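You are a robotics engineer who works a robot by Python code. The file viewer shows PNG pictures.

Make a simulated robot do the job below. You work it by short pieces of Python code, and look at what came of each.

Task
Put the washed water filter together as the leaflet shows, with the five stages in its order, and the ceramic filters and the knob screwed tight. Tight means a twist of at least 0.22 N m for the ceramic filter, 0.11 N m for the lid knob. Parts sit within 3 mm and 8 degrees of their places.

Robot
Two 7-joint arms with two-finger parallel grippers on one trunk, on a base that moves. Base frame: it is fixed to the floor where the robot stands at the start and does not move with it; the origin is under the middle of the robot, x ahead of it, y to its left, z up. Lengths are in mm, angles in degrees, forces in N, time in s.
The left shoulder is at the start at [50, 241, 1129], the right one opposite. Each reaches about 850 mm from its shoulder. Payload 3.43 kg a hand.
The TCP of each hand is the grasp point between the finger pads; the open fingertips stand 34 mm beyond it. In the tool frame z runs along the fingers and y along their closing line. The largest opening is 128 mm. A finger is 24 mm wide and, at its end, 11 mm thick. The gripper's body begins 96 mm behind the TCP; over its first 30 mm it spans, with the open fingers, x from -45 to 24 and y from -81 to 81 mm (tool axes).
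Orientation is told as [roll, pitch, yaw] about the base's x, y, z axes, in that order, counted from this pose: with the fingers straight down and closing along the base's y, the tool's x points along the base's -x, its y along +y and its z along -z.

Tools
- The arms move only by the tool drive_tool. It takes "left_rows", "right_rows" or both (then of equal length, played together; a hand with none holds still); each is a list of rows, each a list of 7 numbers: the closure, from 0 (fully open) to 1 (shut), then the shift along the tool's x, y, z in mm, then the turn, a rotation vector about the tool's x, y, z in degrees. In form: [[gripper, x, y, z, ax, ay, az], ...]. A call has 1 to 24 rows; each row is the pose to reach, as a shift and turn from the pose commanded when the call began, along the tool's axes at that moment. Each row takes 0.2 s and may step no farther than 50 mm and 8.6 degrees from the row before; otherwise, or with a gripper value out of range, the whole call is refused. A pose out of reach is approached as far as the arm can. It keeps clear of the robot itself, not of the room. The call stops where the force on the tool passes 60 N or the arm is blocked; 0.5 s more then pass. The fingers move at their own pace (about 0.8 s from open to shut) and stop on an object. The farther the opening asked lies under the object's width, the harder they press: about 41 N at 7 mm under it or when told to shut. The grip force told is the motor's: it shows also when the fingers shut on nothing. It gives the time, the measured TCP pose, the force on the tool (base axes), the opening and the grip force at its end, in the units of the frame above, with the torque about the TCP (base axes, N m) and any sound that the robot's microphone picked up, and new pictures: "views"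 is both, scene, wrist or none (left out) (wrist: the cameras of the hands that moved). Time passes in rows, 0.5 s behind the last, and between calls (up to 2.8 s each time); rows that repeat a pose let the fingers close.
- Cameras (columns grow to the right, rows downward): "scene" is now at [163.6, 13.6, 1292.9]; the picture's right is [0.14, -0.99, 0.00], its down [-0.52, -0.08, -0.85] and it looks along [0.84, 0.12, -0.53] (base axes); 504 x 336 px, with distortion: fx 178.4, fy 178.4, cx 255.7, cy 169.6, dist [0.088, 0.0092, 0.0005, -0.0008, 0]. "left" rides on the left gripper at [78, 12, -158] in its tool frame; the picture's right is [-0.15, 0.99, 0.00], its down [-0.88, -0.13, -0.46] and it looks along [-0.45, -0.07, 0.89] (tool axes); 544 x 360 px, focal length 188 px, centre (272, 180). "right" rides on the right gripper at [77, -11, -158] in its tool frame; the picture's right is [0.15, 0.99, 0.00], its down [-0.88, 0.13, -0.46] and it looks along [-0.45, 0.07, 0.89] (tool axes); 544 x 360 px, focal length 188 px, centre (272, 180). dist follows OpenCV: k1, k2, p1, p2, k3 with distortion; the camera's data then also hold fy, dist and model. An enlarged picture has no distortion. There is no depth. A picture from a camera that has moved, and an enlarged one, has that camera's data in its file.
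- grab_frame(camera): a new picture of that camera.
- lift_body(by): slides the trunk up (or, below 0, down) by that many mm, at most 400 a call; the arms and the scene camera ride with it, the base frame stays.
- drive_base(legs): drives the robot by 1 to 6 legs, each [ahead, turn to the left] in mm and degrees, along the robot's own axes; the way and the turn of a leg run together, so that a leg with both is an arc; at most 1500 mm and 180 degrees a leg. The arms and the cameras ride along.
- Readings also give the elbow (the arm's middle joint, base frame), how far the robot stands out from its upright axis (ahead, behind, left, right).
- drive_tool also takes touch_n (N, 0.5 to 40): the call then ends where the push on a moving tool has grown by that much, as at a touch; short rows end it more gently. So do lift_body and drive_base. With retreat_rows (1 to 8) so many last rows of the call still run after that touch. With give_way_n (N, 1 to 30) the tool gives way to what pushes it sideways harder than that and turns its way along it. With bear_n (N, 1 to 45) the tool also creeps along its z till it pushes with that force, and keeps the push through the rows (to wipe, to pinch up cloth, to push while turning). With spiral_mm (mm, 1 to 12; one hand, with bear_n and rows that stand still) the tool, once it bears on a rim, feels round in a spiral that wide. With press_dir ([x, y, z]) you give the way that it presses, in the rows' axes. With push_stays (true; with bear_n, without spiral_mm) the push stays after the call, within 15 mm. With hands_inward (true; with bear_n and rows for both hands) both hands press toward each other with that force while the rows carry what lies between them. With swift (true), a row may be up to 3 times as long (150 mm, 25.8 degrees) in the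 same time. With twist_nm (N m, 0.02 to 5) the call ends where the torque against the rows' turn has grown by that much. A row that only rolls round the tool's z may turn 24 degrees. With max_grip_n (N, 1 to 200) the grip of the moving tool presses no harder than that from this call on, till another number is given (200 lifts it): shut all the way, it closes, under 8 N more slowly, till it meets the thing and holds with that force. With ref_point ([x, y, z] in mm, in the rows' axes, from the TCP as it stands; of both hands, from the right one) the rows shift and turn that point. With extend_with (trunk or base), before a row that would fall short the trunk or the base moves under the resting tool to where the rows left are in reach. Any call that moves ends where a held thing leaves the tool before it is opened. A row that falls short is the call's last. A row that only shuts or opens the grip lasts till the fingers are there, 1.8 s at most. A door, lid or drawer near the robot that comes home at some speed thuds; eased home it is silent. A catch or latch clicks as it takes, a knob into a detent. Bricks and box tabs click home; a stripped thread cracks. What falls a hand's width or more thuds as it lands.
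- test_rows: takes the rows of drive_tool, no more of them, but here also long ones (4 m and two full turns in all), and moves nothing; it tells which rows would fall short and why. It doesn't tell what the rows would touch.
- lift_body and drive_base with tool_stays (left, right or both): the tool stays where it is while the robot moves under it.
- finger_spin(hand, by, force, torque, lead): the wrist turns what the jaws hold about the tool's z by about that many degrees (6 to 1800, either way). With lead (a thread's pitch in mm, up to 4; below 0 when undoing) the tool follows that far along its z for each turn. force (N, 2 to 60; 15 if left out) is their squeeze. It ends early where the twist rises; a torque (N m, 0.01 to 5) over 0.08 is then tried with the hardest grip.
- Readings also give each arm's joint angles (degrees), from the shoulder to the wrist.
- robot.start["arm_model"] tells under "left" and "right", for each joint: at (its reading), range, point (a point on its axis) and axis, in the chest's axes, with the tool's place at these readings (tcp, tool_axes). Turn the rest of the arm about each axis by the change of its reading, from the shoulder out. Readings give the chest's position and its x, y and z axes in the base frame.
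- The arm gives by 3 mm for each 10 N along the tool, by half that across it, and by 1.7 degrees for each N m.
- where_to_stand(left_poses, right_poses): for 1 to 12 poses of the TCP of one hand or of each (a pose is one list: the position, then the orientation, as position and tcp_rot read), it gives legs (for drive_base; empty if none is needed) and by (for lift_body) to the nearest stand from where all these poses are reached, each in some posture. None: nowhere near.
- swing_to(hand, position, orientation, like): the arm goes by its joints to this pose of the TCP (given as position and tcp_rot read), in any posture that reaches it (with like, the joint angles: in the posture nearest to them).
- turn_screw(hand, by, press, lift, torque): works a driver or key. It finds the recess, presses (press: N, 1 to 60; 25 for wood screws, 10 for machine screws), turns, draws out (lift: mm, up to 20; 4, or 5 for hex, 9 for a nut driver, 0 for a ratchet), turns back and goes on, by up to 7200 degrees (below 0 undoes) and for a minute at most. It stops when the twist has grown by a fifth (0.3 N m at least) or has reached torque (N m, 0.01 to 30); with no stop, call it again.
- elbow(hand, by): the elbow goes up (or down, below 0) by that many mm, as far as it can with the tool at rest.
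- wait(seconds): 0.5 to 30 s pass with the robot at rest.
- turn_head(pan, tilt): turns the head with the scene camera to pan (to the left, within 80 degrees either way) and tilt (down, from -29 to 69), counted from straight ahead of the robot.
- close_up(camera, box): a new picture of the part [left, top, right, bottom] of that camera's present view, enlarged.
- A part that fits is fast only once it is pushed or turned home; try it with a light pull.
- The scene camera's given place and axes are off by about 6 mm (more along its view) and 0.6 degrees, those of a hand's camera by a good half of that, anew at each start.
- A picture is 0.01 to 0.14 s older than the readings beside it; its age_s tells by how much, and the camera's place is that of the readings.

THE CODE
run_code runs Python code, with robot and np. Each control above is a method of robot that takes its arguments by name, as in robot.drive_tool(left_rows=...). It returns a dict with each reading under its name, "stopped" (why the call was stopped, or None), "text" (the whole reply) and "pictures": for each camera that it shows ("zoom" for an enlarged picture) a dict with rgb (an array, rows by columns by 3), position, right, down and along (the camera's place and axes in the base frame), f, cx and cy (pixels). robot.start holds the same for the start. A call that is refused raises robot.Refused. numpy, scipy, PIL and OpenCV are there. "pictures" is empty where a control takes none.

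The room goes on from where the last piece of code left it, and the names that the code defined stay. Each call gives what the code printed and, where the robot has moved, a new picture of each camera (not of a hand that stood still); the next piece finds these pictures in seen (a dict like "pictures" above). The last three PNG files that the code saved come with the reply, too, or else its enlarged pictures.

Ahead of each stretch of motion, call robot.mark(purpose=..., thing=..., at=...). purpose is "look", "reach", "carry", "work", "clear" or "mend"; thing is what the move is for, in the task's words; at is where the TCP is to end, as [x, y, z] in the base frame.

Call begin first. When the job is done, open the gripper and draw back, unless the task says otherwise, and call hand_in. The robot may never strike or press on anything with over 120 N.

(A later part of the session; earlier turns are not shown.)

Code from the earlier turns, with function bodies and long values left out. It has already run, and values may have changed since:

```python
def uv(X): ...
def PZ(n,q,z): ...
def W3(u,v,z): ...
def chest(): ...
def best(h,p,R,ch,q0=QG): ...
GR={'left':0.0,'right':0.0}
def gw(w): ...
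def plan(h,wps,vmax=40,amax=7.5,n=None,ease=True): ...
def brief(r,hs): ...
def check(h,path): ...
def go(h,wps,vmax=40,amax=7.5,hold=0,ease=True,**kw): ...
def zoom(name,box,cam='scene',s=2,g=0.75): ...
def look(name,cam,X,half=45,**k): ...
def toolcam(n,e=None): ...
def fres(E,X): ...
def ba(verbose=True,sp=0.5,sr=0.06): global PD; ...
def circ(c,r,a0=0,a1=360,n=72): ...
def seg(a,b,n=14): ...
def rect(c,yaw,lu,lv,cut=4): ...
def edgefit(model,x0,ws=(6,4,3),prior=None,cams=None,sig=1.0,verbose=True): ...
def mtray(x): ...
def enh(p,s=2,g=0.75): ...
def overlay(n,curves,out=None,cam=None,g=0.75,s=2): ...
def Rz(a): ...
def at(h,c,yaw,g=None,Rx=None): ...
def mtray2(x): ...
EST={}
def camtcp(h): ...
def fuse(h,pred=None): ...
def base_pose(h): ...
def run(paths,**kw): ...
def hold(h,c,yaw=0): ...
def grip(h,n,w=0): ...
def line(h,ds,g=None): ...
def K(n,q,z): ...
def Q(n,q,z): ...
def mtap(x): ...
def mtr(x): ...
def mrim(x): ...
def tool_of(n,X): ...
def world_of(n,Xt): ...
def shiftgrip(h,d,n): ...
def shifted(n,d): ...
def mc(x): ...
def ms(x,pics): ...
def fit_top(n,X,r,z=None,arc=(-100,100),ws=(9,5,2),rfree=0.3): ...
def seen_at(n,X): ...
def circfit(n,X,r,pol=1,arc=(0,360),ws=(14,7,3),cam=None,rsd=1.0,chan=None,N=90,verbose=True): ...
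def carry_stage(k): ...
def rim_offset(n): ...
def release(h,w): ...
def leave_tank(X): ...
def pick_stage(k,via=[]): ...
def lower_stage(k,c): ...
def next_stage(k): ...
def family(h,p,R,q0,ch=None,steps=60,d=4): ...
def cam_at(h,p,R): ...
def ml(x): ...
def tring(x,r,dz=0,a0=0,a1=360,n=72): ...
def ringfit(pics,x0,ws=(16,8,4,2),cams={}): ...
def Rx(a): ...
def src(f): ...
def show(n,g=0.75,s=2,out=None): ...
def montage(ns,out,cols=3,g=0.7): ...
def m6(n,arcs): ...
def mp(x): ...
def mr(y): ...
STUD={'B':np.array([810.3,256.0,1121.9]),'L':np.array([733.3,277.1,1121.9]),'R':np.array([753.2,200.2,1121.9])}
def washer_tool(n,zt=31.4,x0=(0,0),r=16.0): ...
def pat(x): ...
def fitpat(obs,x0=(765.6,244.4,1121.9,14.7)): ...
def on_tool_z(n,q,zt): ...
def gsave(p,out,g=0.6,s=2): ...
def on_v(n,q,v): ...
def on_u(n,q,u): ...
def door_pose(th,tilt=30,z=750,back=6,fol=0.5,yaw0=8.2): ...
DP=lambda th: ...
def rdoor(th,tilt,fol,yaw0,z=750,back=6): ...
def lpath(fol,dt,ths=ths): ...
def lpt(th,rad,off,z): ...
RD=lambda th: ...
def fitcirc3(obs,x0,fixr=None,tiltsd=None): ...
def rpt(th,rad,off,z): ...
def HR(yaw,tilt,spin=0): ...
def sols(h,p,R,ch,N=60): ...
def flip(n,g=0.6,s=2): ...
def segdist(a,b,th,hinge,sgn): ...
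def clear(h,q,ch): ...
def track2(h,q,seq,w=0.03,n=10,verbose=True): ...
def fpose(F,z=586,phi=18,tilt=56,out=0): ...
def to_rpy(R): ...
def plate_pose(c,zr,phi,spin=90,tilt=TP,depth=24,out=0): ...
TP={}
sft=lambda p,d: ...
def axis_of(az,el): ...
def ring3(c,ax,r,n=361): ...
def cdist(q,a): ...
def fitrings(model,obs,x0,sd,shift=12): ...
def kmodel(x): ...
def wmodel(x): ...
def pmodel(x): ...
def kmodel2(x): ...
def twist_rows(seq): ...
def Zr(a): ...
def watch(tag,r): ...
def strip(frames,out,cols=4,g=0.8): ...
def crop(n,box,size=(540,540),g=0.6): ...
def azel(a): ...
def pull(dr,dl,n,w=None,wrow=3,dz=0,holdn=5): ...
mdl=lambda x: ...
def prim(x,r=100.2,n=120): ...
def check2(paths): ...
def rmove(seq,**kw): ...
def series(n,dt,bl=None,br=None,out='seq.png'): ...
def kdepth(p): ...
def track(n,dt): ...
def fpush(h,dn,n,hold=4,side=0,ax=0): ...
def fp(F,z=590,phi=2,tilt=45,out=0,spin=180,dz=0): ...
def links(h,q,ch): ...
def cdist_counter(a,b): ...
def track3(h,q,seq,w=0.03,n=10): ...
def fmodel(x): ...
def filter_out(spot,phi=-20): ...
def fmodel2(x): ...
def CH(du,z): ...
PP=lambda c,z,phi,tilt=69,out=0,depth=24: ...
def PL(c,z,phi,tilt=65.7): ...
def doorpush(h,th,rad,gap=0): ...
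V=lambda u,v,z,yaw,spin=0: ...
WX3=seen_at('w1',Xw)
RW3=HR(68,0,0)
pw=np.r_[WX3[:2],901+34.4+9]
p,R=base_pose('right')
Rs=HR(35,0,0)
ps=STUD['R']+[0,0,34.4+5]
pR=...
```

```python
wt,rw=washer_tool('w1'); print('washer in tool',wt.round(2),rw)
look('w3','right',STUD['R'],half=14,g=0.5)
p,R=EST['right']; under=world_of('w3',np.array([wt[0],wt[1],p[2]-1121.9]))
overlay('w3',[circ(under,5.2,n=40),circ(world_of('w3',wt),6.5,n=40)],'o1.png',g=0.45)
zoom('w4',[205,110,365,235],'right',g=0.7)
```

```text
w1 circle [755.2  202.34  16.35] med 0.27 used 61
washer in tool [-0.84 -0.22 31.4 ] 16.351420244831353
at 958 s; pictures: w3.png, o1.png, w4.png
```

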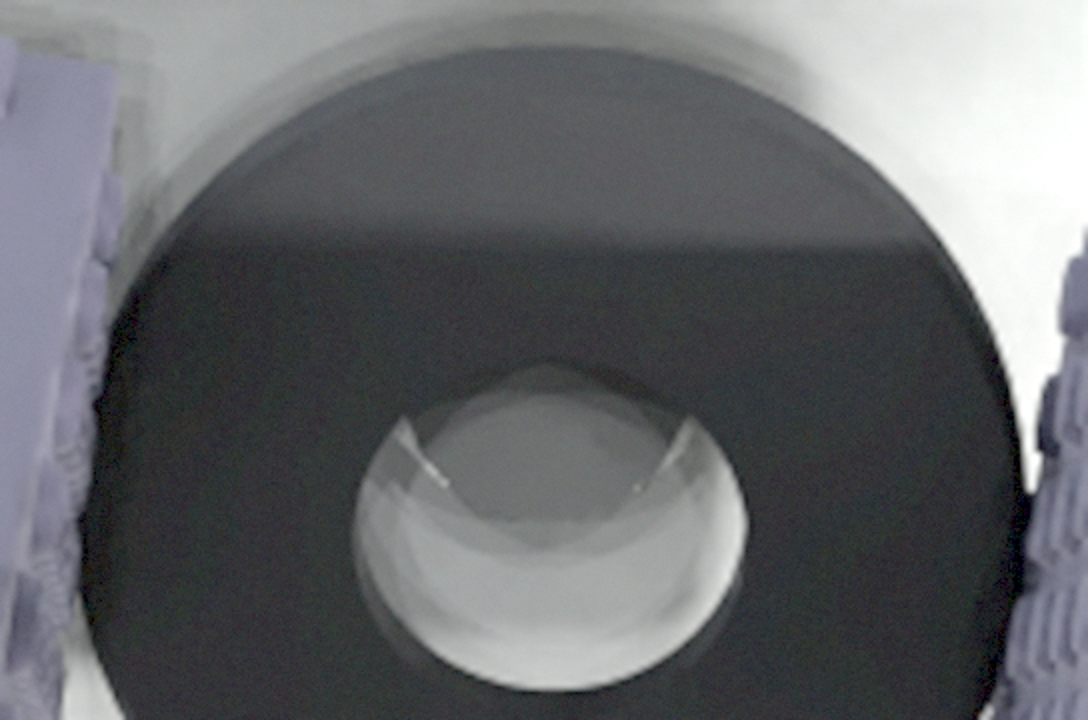

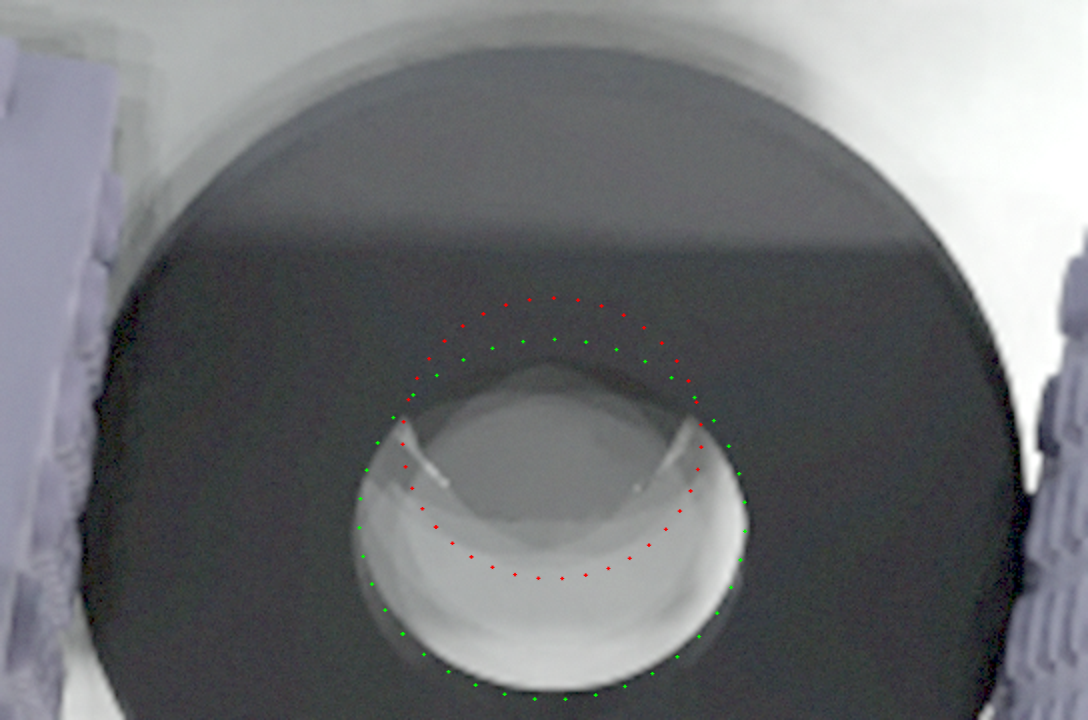

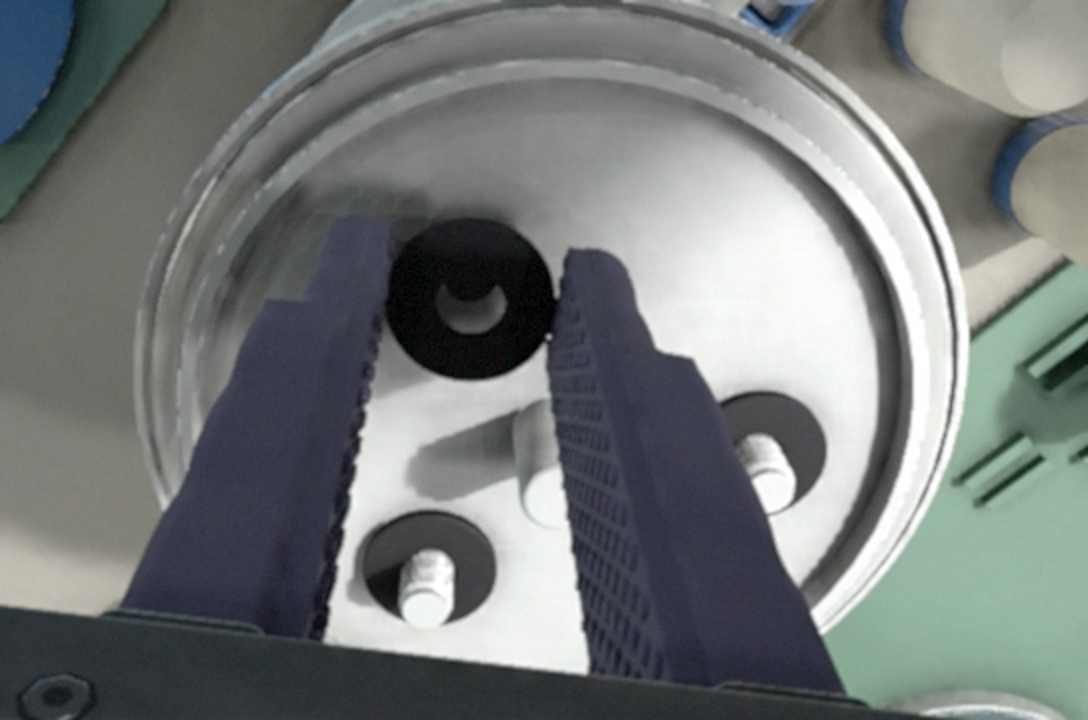

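```python
PATT=fitpat([('w4','B',(426,605)),('w4','L',(769,488)),('w3','R',(548,388))])
st=tool_of('w4',PATT['R']); print('stud in tool',st.round(2),'via w3 at z', tool_of('w3',PZ('w3',(548,388),PATT['R'][2])).round(2))
print({k:seen_at('w4',v).round(1) for k,v in PATT.items()})
```

```text
pattern [ 766.74  245.56 1120.3    14.51] [ 1.8  1.6 -1.9  0.7  0.  -0.4]
stud in tool [ 0.42 -0.55 40.7 ] via w3 at z [ 0.41 -0.55 40.7 ]
{'B': array([ 810.8,  256.5, 1120.3]), 'L': array([ 733.9,  277.5, 1120.2]), 'R': array([ 754.1,  200.5, 1120.2]), 'P': array([ 766.3,  244.8, 1132.4])}
at 958 s; pictures: none, as the robot has not moved
```

```python
p,R=base_pose('right'); d=R@np.array([1.2,-0.3,0])
r=run({'right':line('right',[d+[0,0,-z] for z in (1.5,4,7,10,13,16,19,21.5,23.5,25)])},touch_n=2.5)
look('w1','right',STUD['R']-[0,0,12],half=30,g=0.6); look('w2','scene',STUD['R']-[0,0,8],half=22,g=0.9)
```

```text
right off by [-0.3  0.4  1.8]
right pos [753.2, 200.5, 1137.7] uv [ 774.1   91.  1137.7] rot [0.1, 0.3, 43.0] F [-0.1, 0.1, 0.9] T [0.02, 0.0, -0.02] w 30.9 gf 20.0 q [ 121.   25. -104.   88.  -62.   91. -154.]
t 960.5 stopped: stopped in row 10 (right hand): the force on the tool changed by as much as was asked; the commanded pose now lies on the row's line, as far along as the tool got ["right joints allow a turn about the tool's z of: [350.0, -20.0]", 'stops so far: 2, the hardest at 61 N', "stopped in row 10 (right hand): the force on the tool changed by as much as was asked; the commanded pose now lies on the row's line, as far along as the tool got"]
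right est [ 752.8  199.7 1138.1] uv [ 773.6   90.3 1138.1] read-est [ 0.4  0.8 -0.4] cam-est [-0.3 -0.6  0.3]
at 960 s; pictures: scene, right, w1.png, w2.png
```

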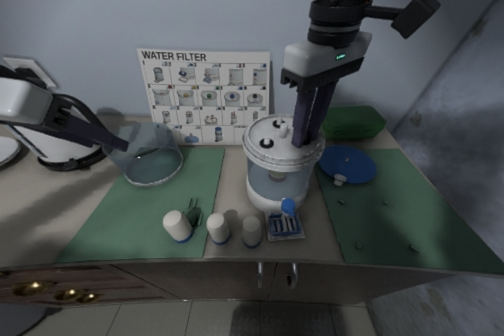

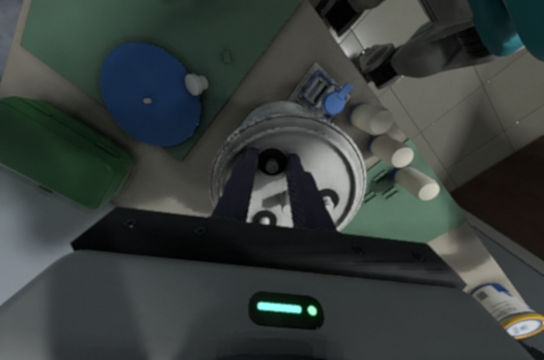

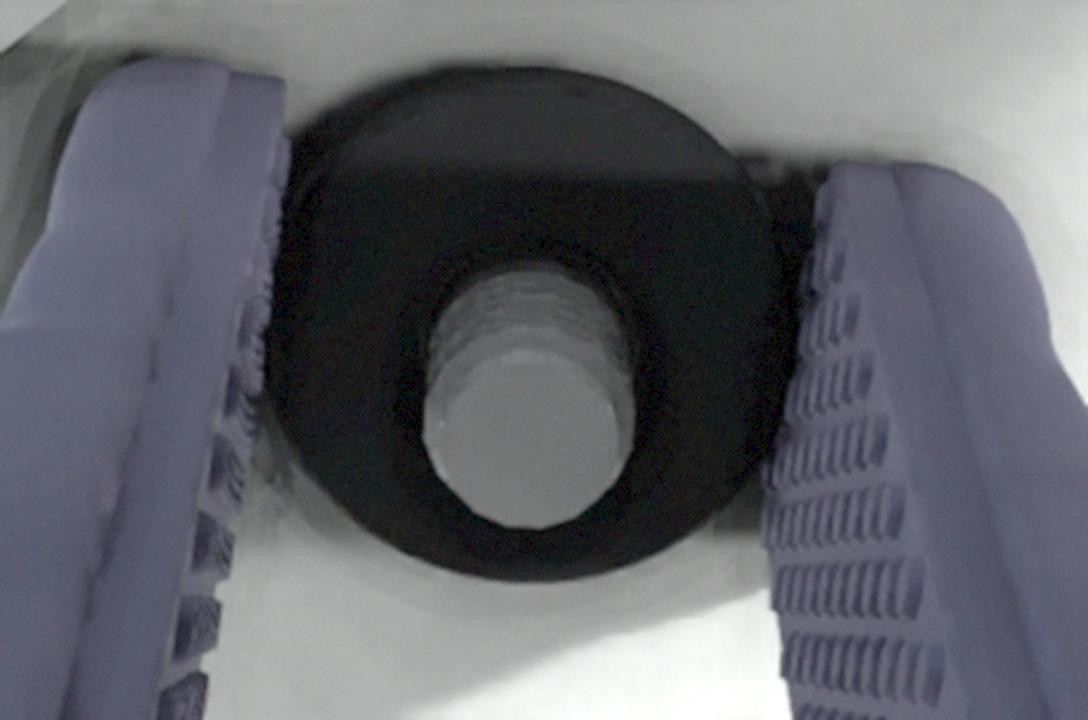

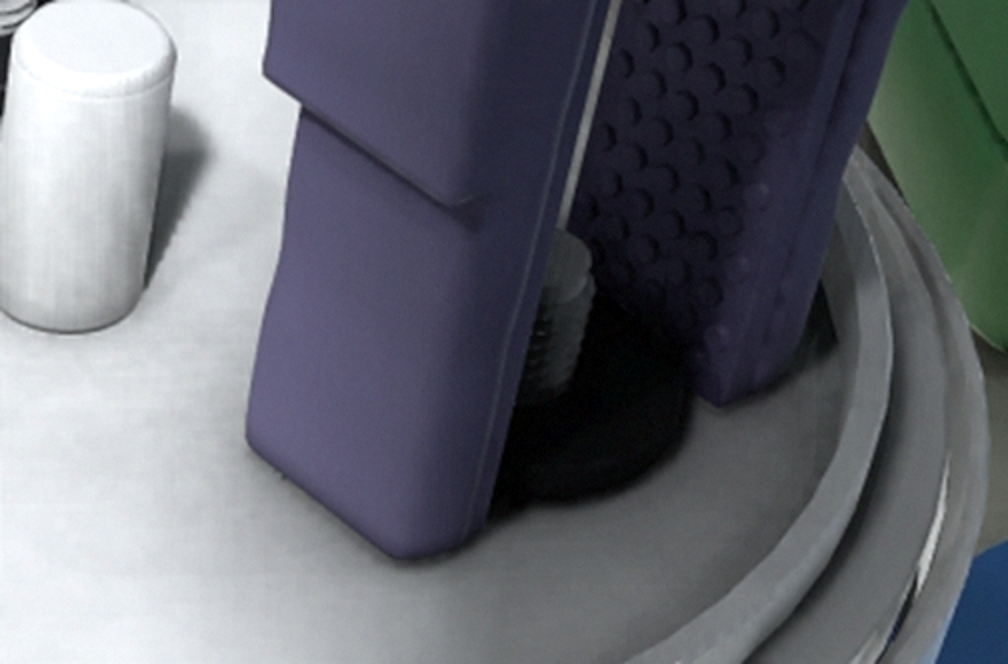

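```python
STUD['R'][:2]=[753.2,200.1]
zoom('f3',[155,195,275,260],g=0.9)
F1=np.array([641.5,203.5]); Rg=HR(-35,0,0); pg=W3(*F1,901+76)
p,R=base_pose('right')
robot.mark(purpose='reach',thing='first ceramic filter',at=pg.round().tolist())
pR=plan('right',[(p+[0,0,40],R,gw(37)),(W3(700,150,1185),HR(0,0,0),gw(55)),(W3(640,203,1120),HR(-30,0,0),gw(62)),(pg+[0,0,62],Rg,gw(62))],vmax=38)
if check('right',pR+[(pg,Rg,1)]):
    release('right',36); GR['right']=gw(36)
    r=run({'right':pR})
    look('w1','right',W3(*F1,950),half=60,g=0.8); look('w2','scene',W3(792,132,1110),half=45,g=0.9)
```

```text
every row is in reach
right pos [604.7, 291.4, 1039.4] uv [ 640.1  202.2 1039.4] rot [0.1, -0.1, -26.6] F [1.2, -0.5, 0.9] T [0.04, 0.0, 0.01] w 62.4 gf 0.0 q [ 131.    6. -117.  110.  -54.   61.  -60.]
t 964.9 stopped: None ["right joints allow a turn about the tool's z of: [170.0, -120.0]", 'stops so far: 2, the hardest at 61 N']
right est [ 604.9  292.  1039.5] uv [ 640.4  202.7 1039.5] read-est [-0.2 -0.6 -0.1] cam-est [-1.1 -0.8  0.8]
at 965 s; pictures: scene, right, f3.png, w1.png, w2.png
```

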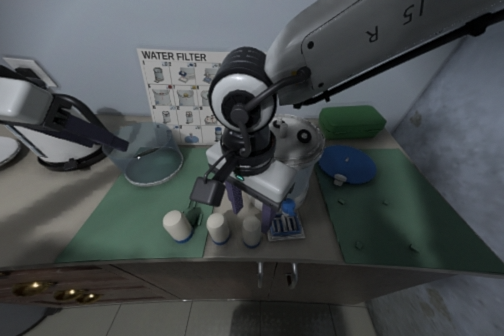

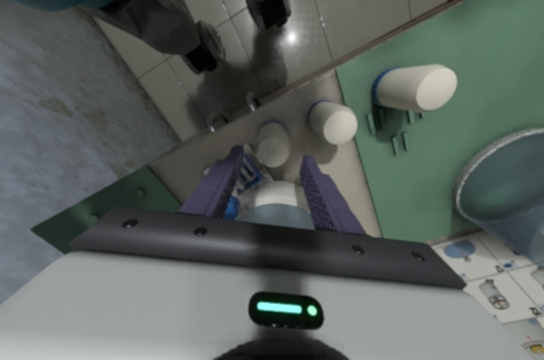

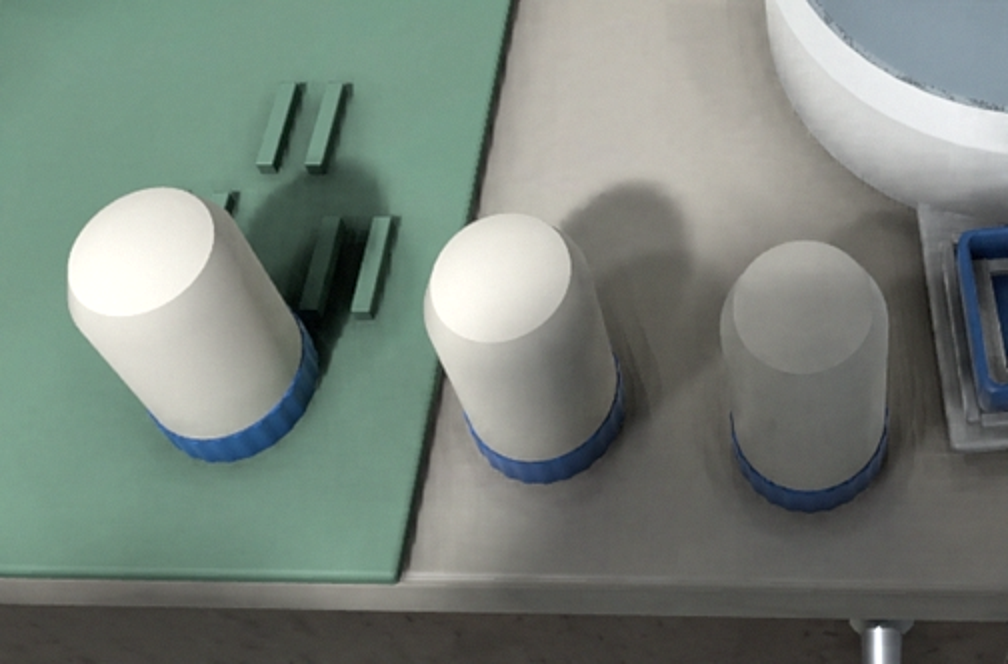

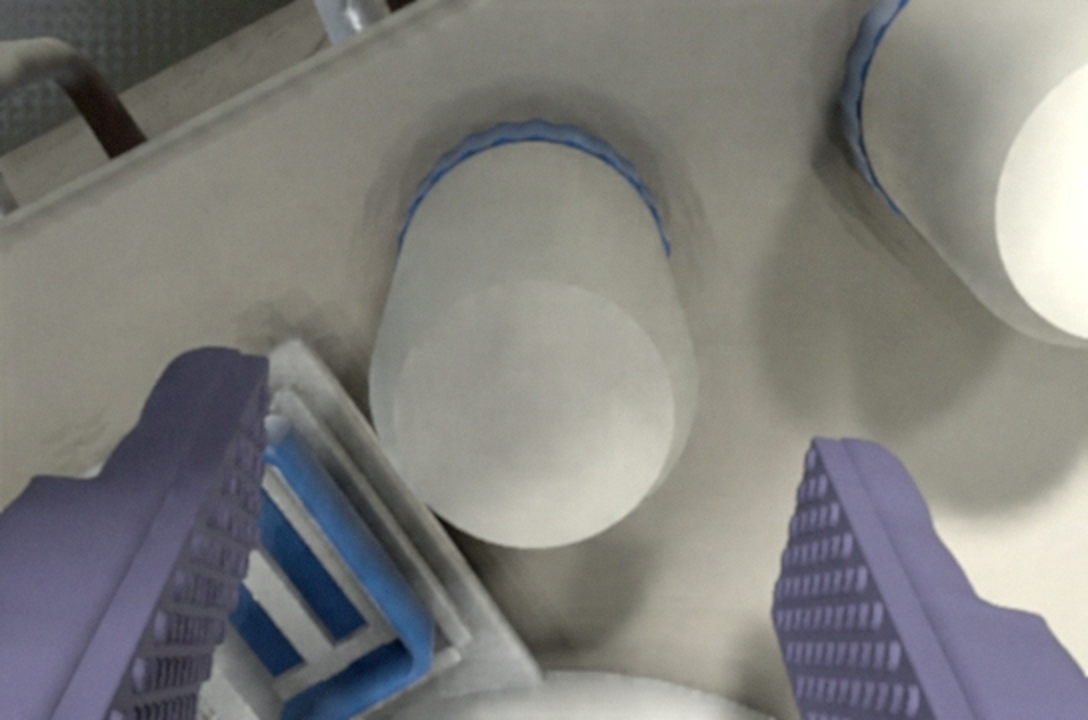

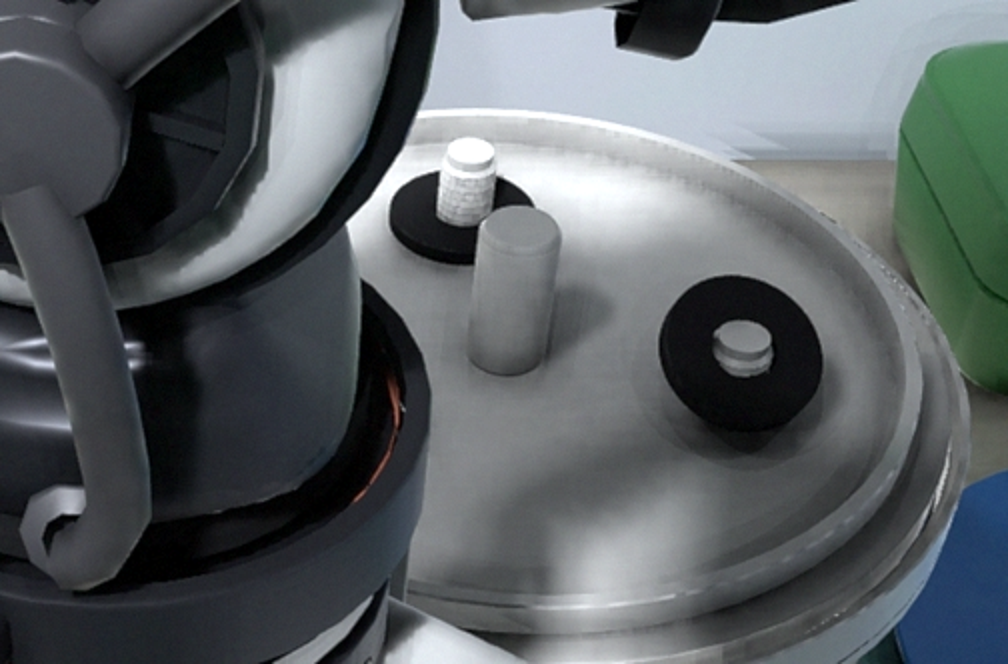

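```python
look('w2','scene',STUD['R']-[0,0,8],half=13,g=0.7)
look('w5','left',STUD['R']-[0,0,8],half=45,g=0.7)
```

```text
at 965 s; pictures: w2.png, w5.png
```

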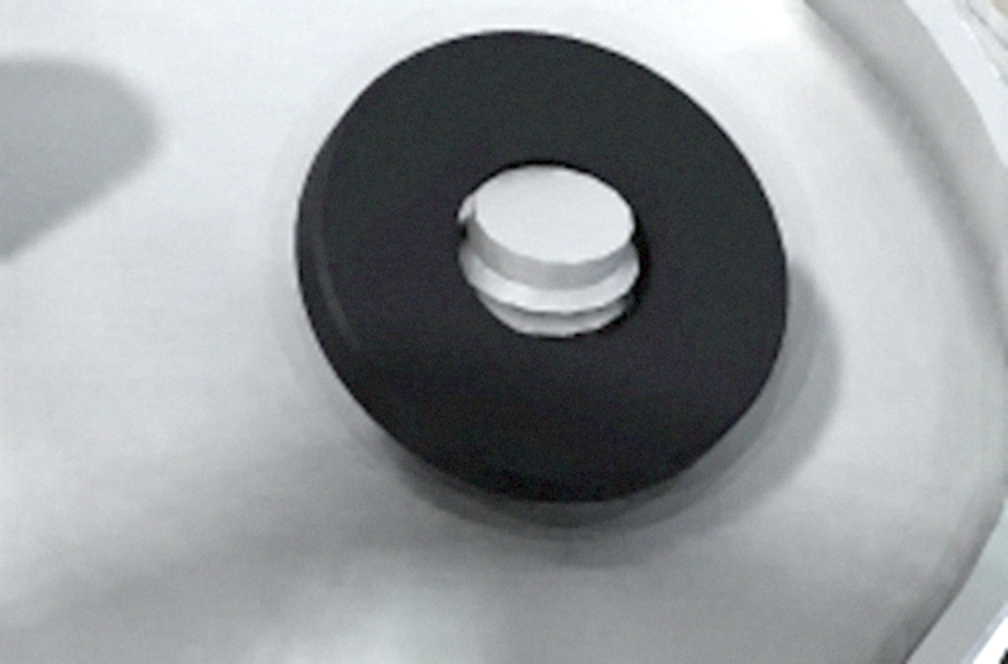

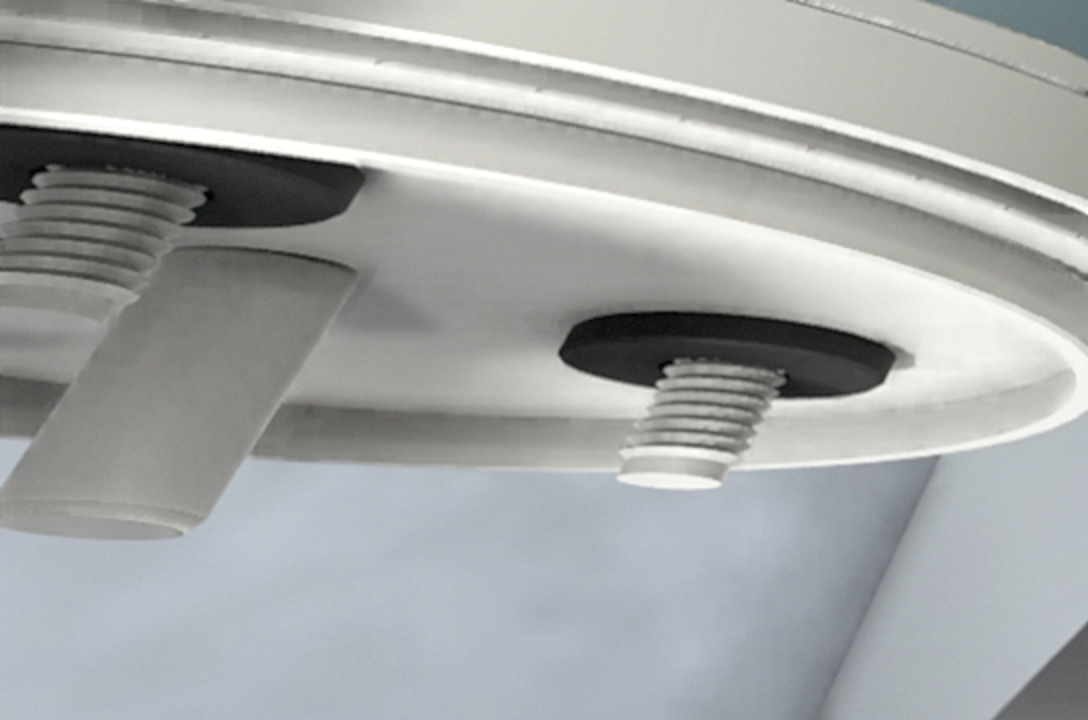

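```python
s0=PZ('w2',(555,213),1121.5); print('stud top',s0,uv(s0))
def wmodel(x):
    ax=axis_of(x[3],x[4]); c=np.r_[s0[:2]+x[:2],x[2]]; return {'O':ring3(c,ax,16),'I':ring3(c,ax,6.5)}
o=[('w2','O',np.array([(318,240),(340,135),(410,62),(510,31),(620,55),(720,130),(780,230),(788,310),(750,400),(670,465),(590,482),(470,455),(370,365)],float)),('w2','I',np.array([(456,215),(485,172),(540,158),(600,175),(645,225),(650,275),(625,320),(560,337),(495,312)],float))]
xw=fitrings(wmodel,o,[0,0,1117,200,62],[.5,.5,10,40,20],shift=1)
M=wmodel(xw); i=M['O'][:,2].argmax(); print('high',uv(M['O'][i])-uv(s0),M['O'][i,2],'low',M['O'][:,2].min())
overlay('w2',[M['O'][::8],M['I'][::12]],'o1.png')
```

```text
stud top [ 755.24  198.86 1121.5 ] [ 775.9   89.1 1121.5]
[   0.1   -0.4 1118.5  202.1   63.8] {'w2': [1.0, -0.0]} rms 1.58
high [13.3  4.9  4. ] 1125.5474160753645 low 1111.3966819290565
at 965 s; pictures: o1.png
```

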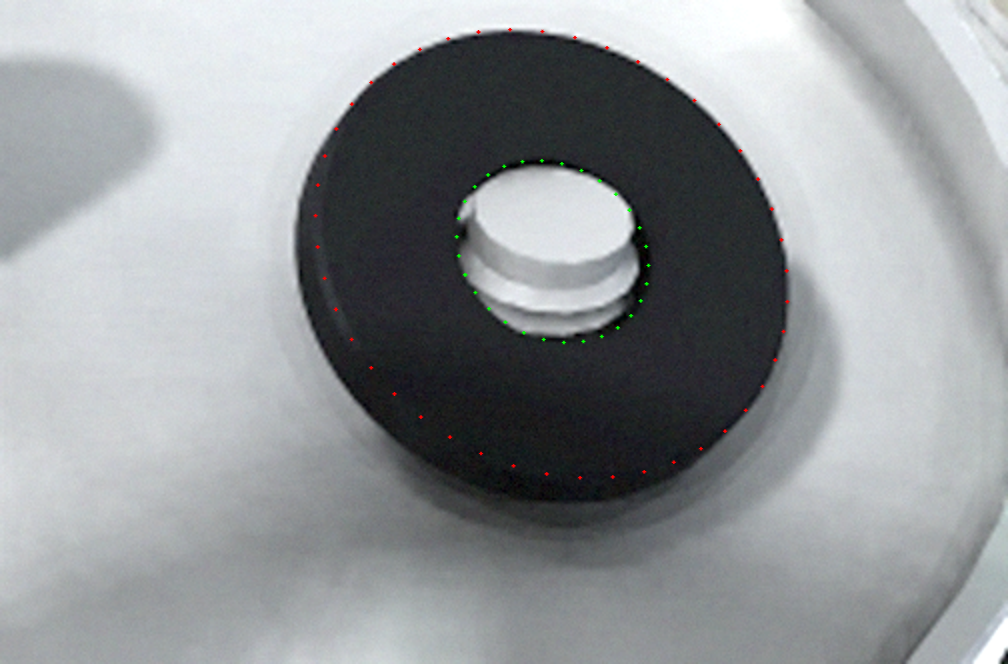

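```python
p,R=base_pose('right'); Rs=HR(-48,0,0); ps=np.r_[STUD['R'][:2],1126+34.4+5]
robot.mark(purpose='mend',thing='third washer',at=np.r_[STUD['R'][:2],1141].round().tolist())
pR=plan('right',[(W3(642,200,1130),HR(-38,0,0),gw(45)),(W3(700,150,1185),HR(-44,0,0),gw(25)),(ps+[0,0,8]+W3(-8,6,0),Rs,gw(16.5)),(ps,Rs,gw(16.5))],vmax=38)
if check('right',pR+[(ps-[0,0,25],Rs,1)]):
    r=run({'right':pR})
    look('w1','right',STUD['R'],half=30,g=0.7); look('w2','scene',STUD['R'],half=18,g=0.8)
```

```text
every row is in reach
right pos [751.9, 200.5, 1162.7] uv [ 772.8   91.2 1162.7] rot [0.3, -0.1, -39.8] F [-0.3, 0.9, -0.1] T [-0.01, -0.03, -0.01] w 16.6 gf 0.1 q [ 133.   21. -118.   86.  -50.   85.  -78.]
t 967.6 stopped: None ["right joints allow a turn about the tool's z of: [270.0, -100.0]", 'stops so far: 2, the hardest at 61 N']
right est [ 752.1  199.8 1164.6] uv [ 772.9   90.5 1164.6] read-est [-0.2  0.7 -1.9] cam-est [-1.2 -0.9  0.4]
at 968 s; pictures: scene, right, w1.png, w2.png
```

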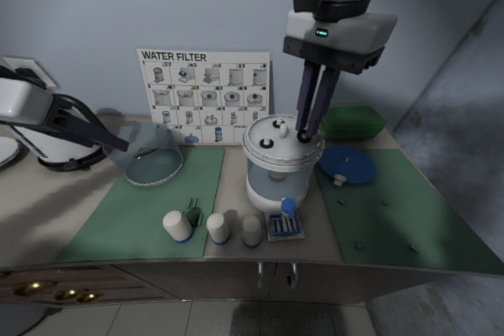

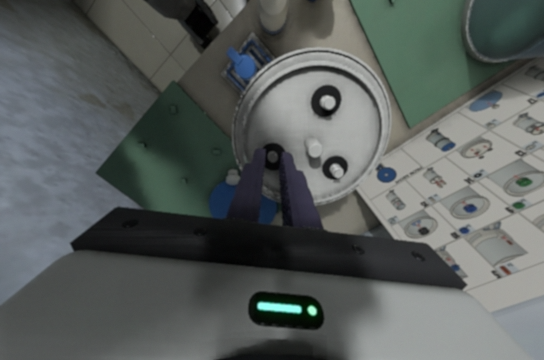

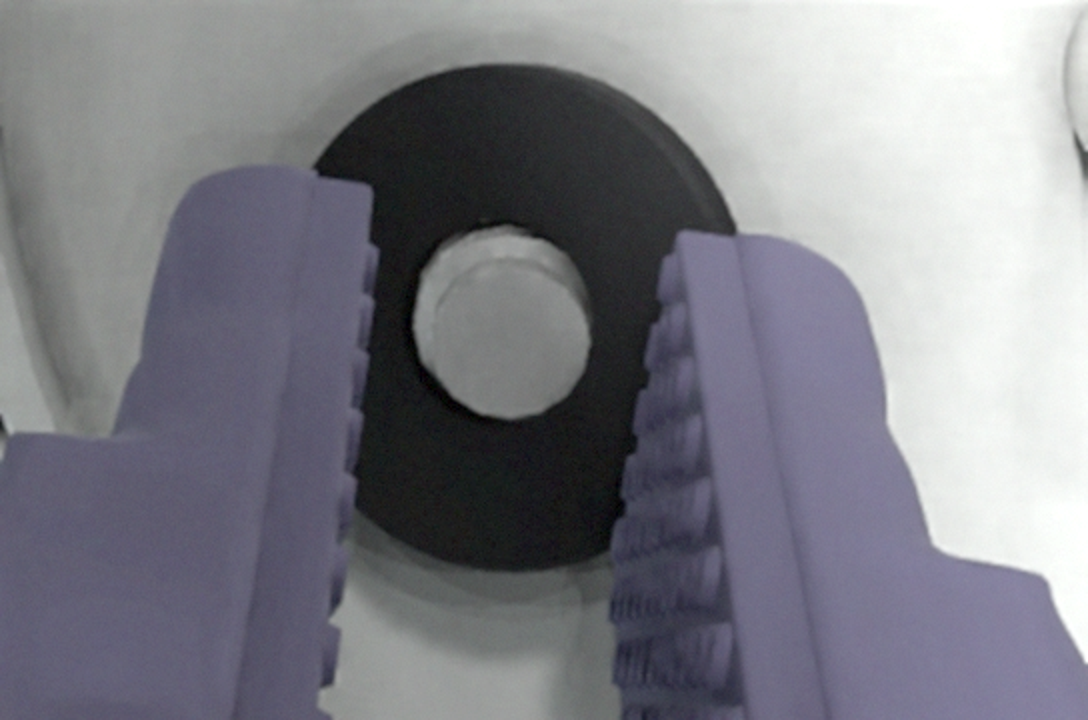

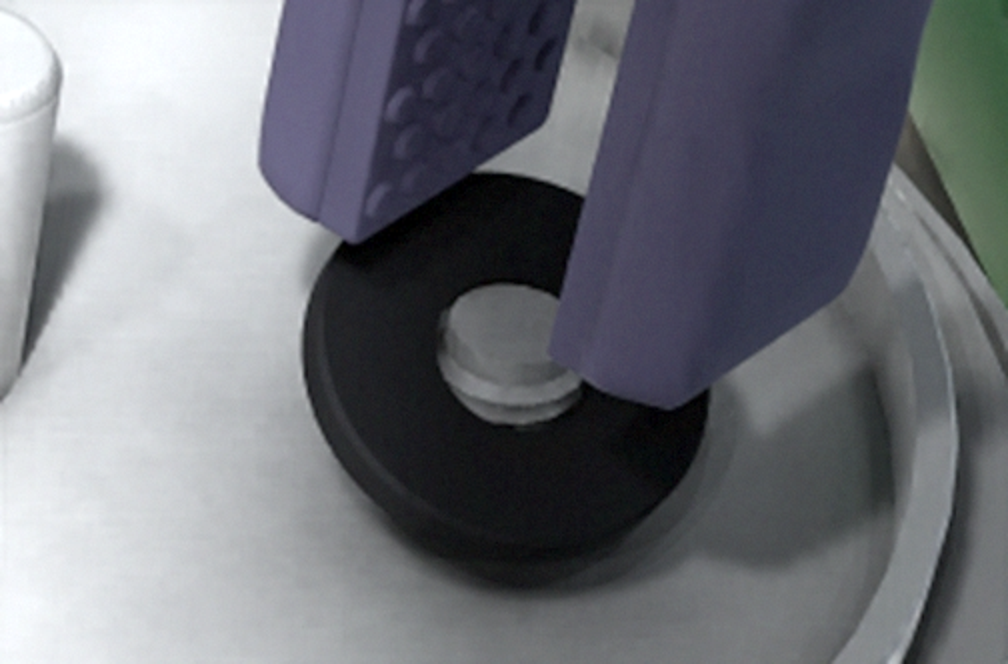

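```python
zoom('w4',[245,80,385,190],'right',g=0.8)
print(tool_of('w1',PZ('w1',(512,339),1121)).round(1))
r=run({'right':line('right',[(0,0,-z) for z in (3,6,9,12,15,18,20.5,22.5,24,25.5,27)])},touch_n=6)
look('w2','scene',STUD['R'],half=18,g=0.8)
```

```text
[-0.   0.8 44. ]
right off by [2.2 1.9 5.1]
right pos [754.3, 201.7, 1142.7] uv [ 775.4   92.1 1142.7] rot [0.3, -0.1, -39.8] F [-0.5, -0.3, 0.7] T [-0.01, 0.02, 0.02] w 16.6 gf 0.3 q [ 131.   21. -118.   88.  -52.   83.  -77.]
t 970.4 stopped: stopped in row 11 (right hand): the force on the tool changed by as much as was asked; the commanded pose now lies on the row's line, as far along as the tool got ["right joints allow a turn about the tool's z of: [260.0, -100.0]", 'stops so far: 2, the hardest at 61 N', "stopped in row 11 (right hand): the force on the tool changed by as much as was asked; the commanded pose now lies on the row's line, as far along as the tool got"]
right est [ 753.8  200.2 1142.3] uv [ 774.7   90.6 1142.3] read-est [0.5 1.5 0.4] cam-est [-0.4 -1.2 -0.3]
at 970 s; pictures: scene, right, w4.png, w2.png
```

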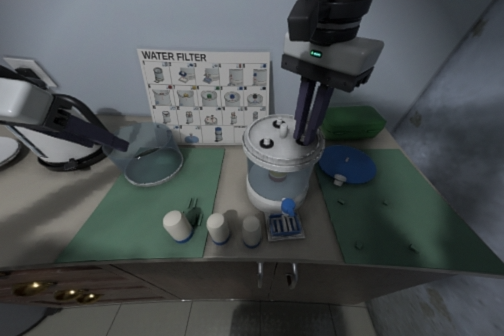

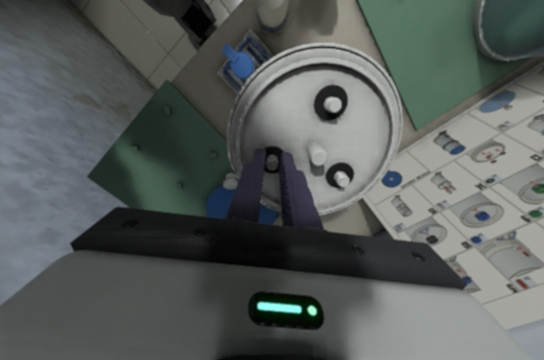

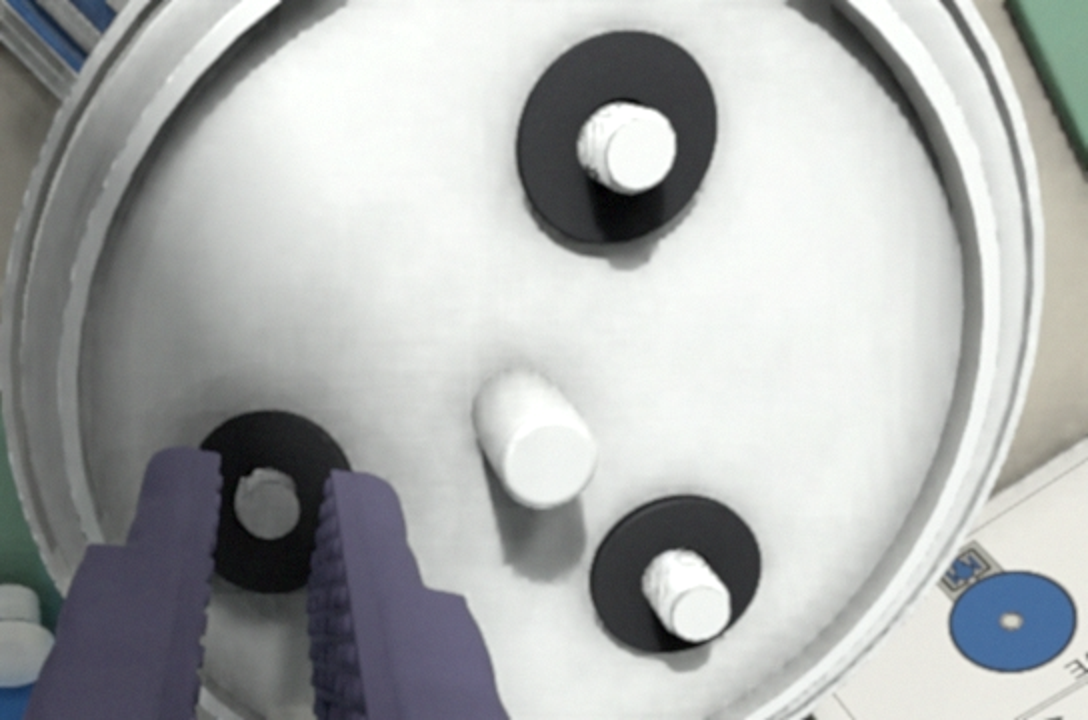

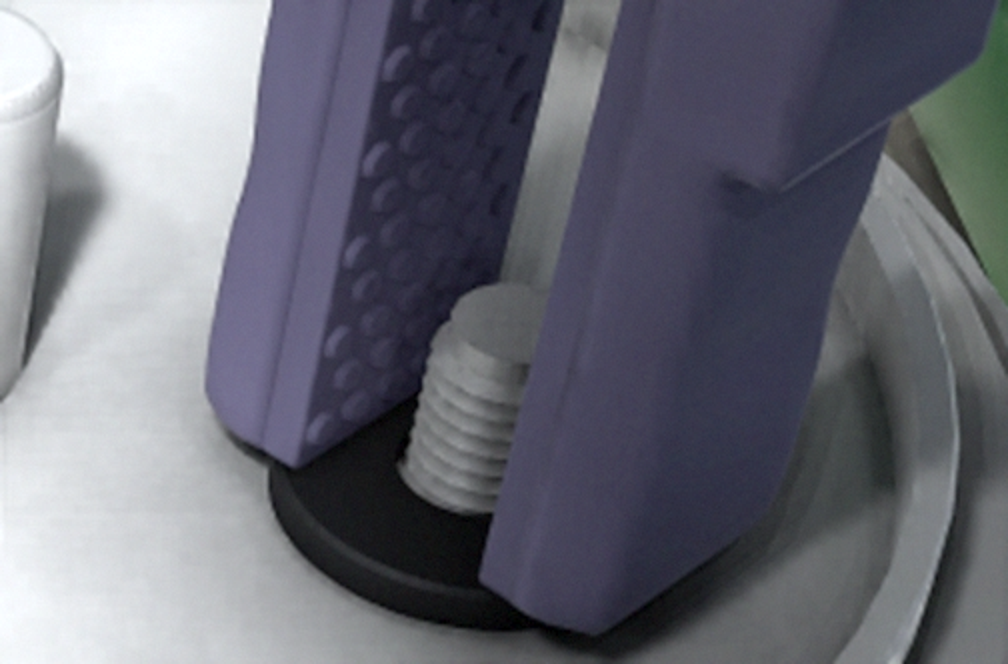

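```python
PATT=fitpat([('w4','B',(699,614)),('w4','L',(640,152)),('w4','R',(269,507)),('w4','P',(551,464))])
def tool_world(n,X):
    return X
print({k:v.round(1) for k,v in PATT.items()}, 'TP',TP['w4'][0])
FT={}
for k,q,z in [('1',(804,307),989),('2',(501,277),989),('0',(141,252),996)]:
    X,rr=circfit('f3',PZ('f3',q,z),19,pol=-1,ws=(8,4,2),rsd=2); FT[k]=uv(X); print(k,uv(X),rr)
p,R=base_pose('right'); Rg=HR(-35,0,0); pg=W3(*F1,901+76)
robot.mark(purpose='reach',thing='first ceramic filter',at=pg.round().tolist())
pR=plan('right',[(p+[0,0,30],R,gw(18)),(p+W3(-8,6,44),R,gw(24)),(W3(690,160,1185),HR(-40,0,0),gw(50)),(W3(640,203,1115),Rg,gw(62)),(pg+[0,0,58],Rg,gw(62))],vmax=38)
if check('right',pR+[(pg,Rg,1)]):
    r=run({'right':pR})
    look('w1','right',W3(*F1,950),half=60,g=0.8); look('w2','scene',STUD['R'],half=22,g=0.9)
```

```text
pattern [ 763.09  243.92 1122.93   14.11] [ 0.1 -0.3  1.3  0.5  0.   1.4 -1.5 -1.6]
{'B': array([ 807.7,  255.1, 1122.9]), 'L': array([ 731.1,  277. , 1122.9]), 'R': array([ 750.5,  199.7, 1122.9]), 'P': array([ 763.1,  243.9, 1135. ])} TP [ 751.9  200.5 1162.7]
f3 circle [601.44 291.35  17.91] med 0.03 used 73
1 [636.8 202.6 989. ] 17.914064841557302
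f3 circle [597.68 369.9   17.91] med 0.05 used 89
2 [644.3 280.9 989. ] 17.911236806411985
f3 circle [587.85 461.06  18.01] med 0.0 used 88
0 [647.6 372.5 996. ] 18.008448615324436
every row is in reach
right pos [605.3, 292.8, 1035.7] uv [ 640.9  203.5 1035.7] rot [0.0, 0.1, -26.6] F [-0.1, 0.6, -0.8] T [-0.01, -0.01, 0.0] w 61.5 gf 0.1 q [ 130.    6. -117.  110.  -55.   61.  -60.]
t 973.6 stopped: None ["right joints allow a turn about the tool's z of: [180.0, -120.0]", 'stops so far: 2, the hardest at 61 N']
right est [ 604.6  292.3 1035.4] uv [ 640.1  203.1 1035.4] read-est [0.7 0.5 0.3] cam-est [-2.3 -1.1  0.2]
at 974 s; pictures: scene, right, w1.png, w2.png
```

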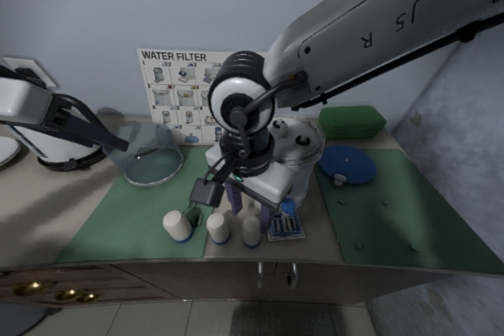

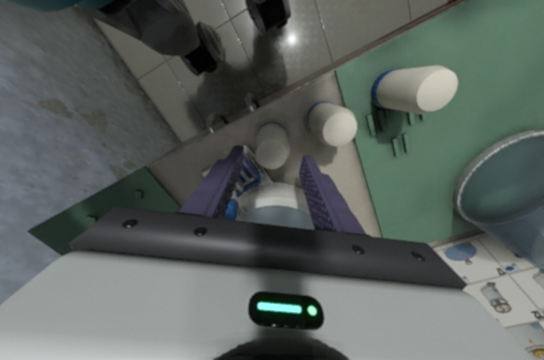

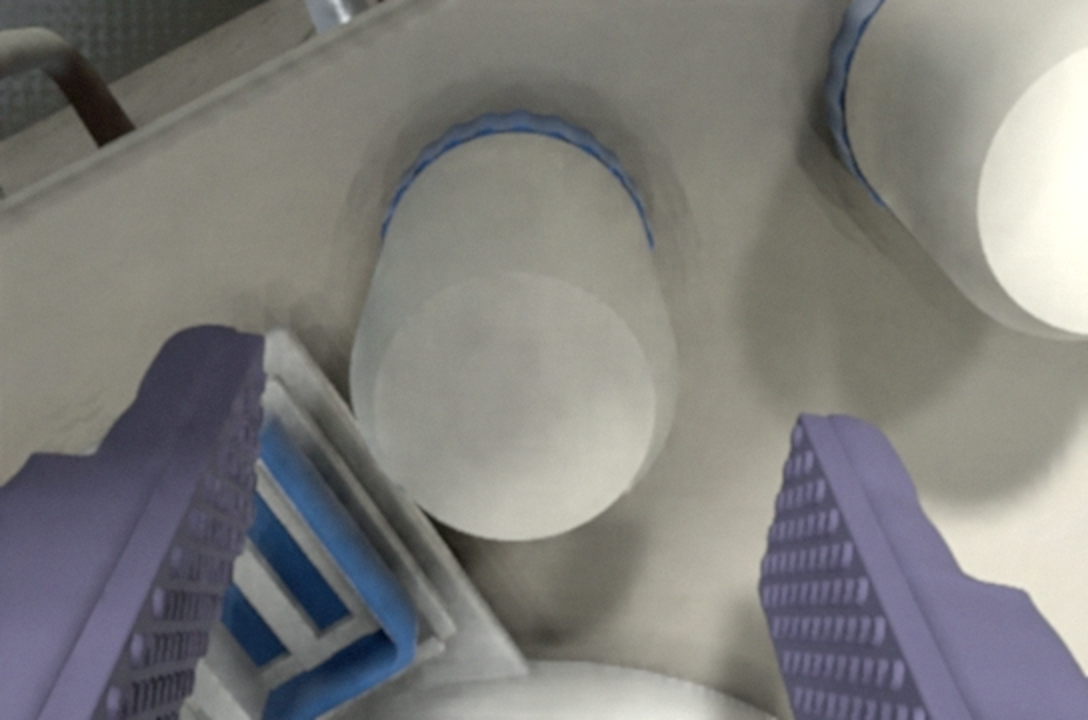

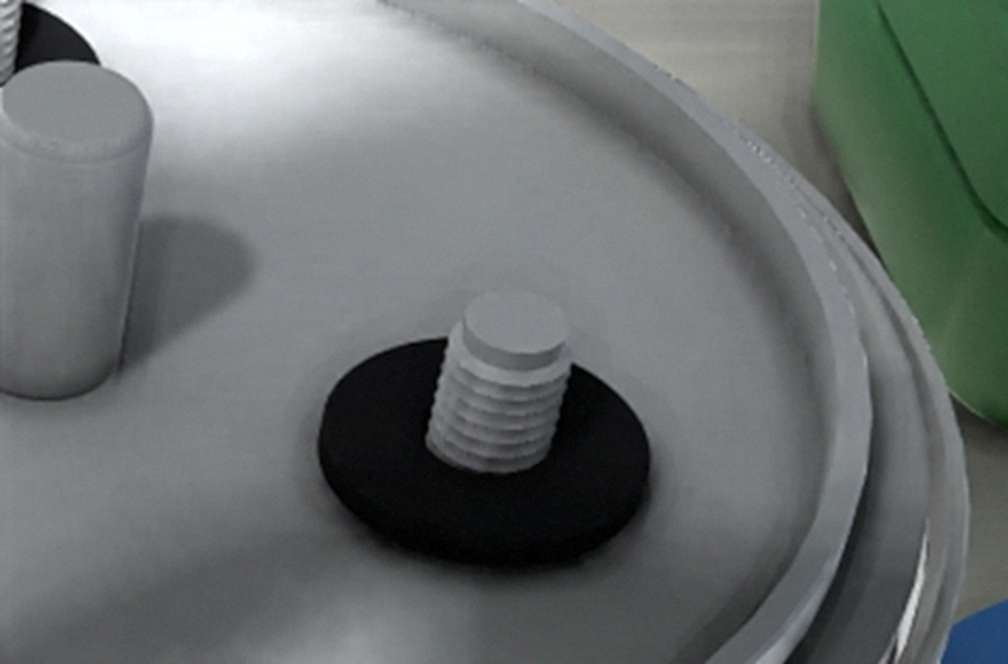

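```python
def fmodel3(x):
    c=W3(x[0],x[1],901); ez=np.array([0,0,1.]); return {'B':ring3(c,ez,23.0),'K':ring3(c+ez*15.5,ez,22.3),'T':ring3(c+ez*x[2],ez,x[3])}
o=[('w1','T',np.array([(375,405),(400,325),(455,281),(515,271),(590,290),(640,345),(655,405),(635,475),(580,526),(515,541),(440,521),(390,465)],float)),('w1','B',np.array([(430,148),(470,121),(520,113),(570,123),(610,152)],float)),('w1','K',np.array([(410,190),(450,150),(520,131),(585,149),(628,195)],float))]
xf=fitrings(fmodel3,o,[640,203,87,18],[10,10,3,1],shift=0.1)
for z in (901,950,988): print(tool_of('w1',W3(xf[0],xf[1],z)).round(2))
print(EST['right'][1].round(3))
```

```text
[635.7 201.9  83.9  18.3] {'w1': [0.0, 0.0]} rms 0.72
[  0.93  -0.63 134.59]
[ 1.1  -0.92 85.59]
[ 1.22 -1.15 47.59]
[[-0.89  0.45 -0.  ]
 [ 0.45  0.89 -0.  ]
 [ 0.   -0.   -1.  ]]
at 974 s; pictures: none, as the robot has not moved
```

```python
p,R=base_pose('right'); pg=p+R@np.array([1.1,-1.0,0]); pg[2]=977
r=run({'right':plan('right',[(pg,R,gw(58))],vmax=22)}); r=grip('right',35,w=30)
assert 41<r['left_gripper_width'] or True
print(r['right_gripper_width']); assert 41<r['right_gripper_width']<46
look('h1','right',W3(*F1,940),half=60,g=0.8)
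p,R=base_pose('right'); Rs=HR(-45,0,0); ps=np.r_[STUD['B'][:2],1122+76+7]
pR=plan('right',[(p+[0,0,60],R,None),(p+W3(0,0,200),R,None),(p+W3(25,4,250),R,None),(W3(780,175,1228),HR(-42,0,0),None),(ps+W3(-10,6,14),Rs,None),(ps,Rs,None)],vmax=36)
robot.mark(purpose='carry',thing='first ceramic filter',at=(ps-[0,0,10]).round().tolist())
if check('right',pR+[(ps-[0,0,25],Rs,1)]):
    r=run({'right':pR})
    look('w1','right',STUD['B']+[0,0,20],half=75,g=0.8); look('w2','scene',STUD['B']+[0,0,10],half=24,g=0.9)
```

```text
right pos [602.0, 293.5, 974.4] uv [637.7 204.6 974.4] rot [-0.2, 0.1, -26.5] F [-0.4, 0.2, 0.9] T [0.08, 0.03, 0.0] w 58.1 gf 0.1 q [ 124.    2. -122.  111.  -62.   54.  -55.]
t 975.0 stopped: None ["right joints allow a turn about the tool's z of: [130.0, -120.0]", 'stops so far: 2, the hardest at 61 N']
right est [602.4 292.6 976. ] uv [637.9 203.7 976. ] read-est [-0.4  0.9 -1.6] cam-est [-0.8  0.3 -0.2]
right pos [602.2, 293.0, 974.5] uv [637.8 204.1 974.5] rot [-0.2, 0.1, -26.5] F [-0.2, -0.1, -0.5] T [0.01, 0.02, -0.01] w 42.7 gf 32.0 q [ 124.    2. -122.  111.  -62.   54.  -55.]
t 976.2 stopped: None ["right joints allow a turn about the tool's z of: [130.0, -120.0]", 'stops so far: 2, the hardest at 61 N']
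42.7
every row is in reach
right off by [-190.3   41.9   17.4]
right pos [620.0, 297.9, 1222.4] uv [ 656.2  206.4 1222.4] rot [0.3, 0.2, -26.8] F [0.2, -0.5, 0.1] T [-0.02, -0.02, 0.0] w 30.0 gf 0.1 q [ 140.   10. -104.   90.  -41.   88.  -71.]
t 978.7 stopped: stopped in row 11 (right hand): the held thing left the tool; the commanded pose is now the measured one ["right joints allow a turn about the tool's z of: [270.0, -120.0]", 'heard: thud', 'stops so far: 2, the hardest at 61 N', 'stopped in row 11 (right hand): the held thing left the tool; the commanded pose is now the measured one']
right est [ 619.7  296.3 1222.9] uv [ 655.6  204.9 1222.9] read-est [ 0.3  1.6 -0.5] cam-est [-0.2 -1.2  0.4]
at 979 s; pictures: scene, right, h1.png, w1.png, w2.png
```

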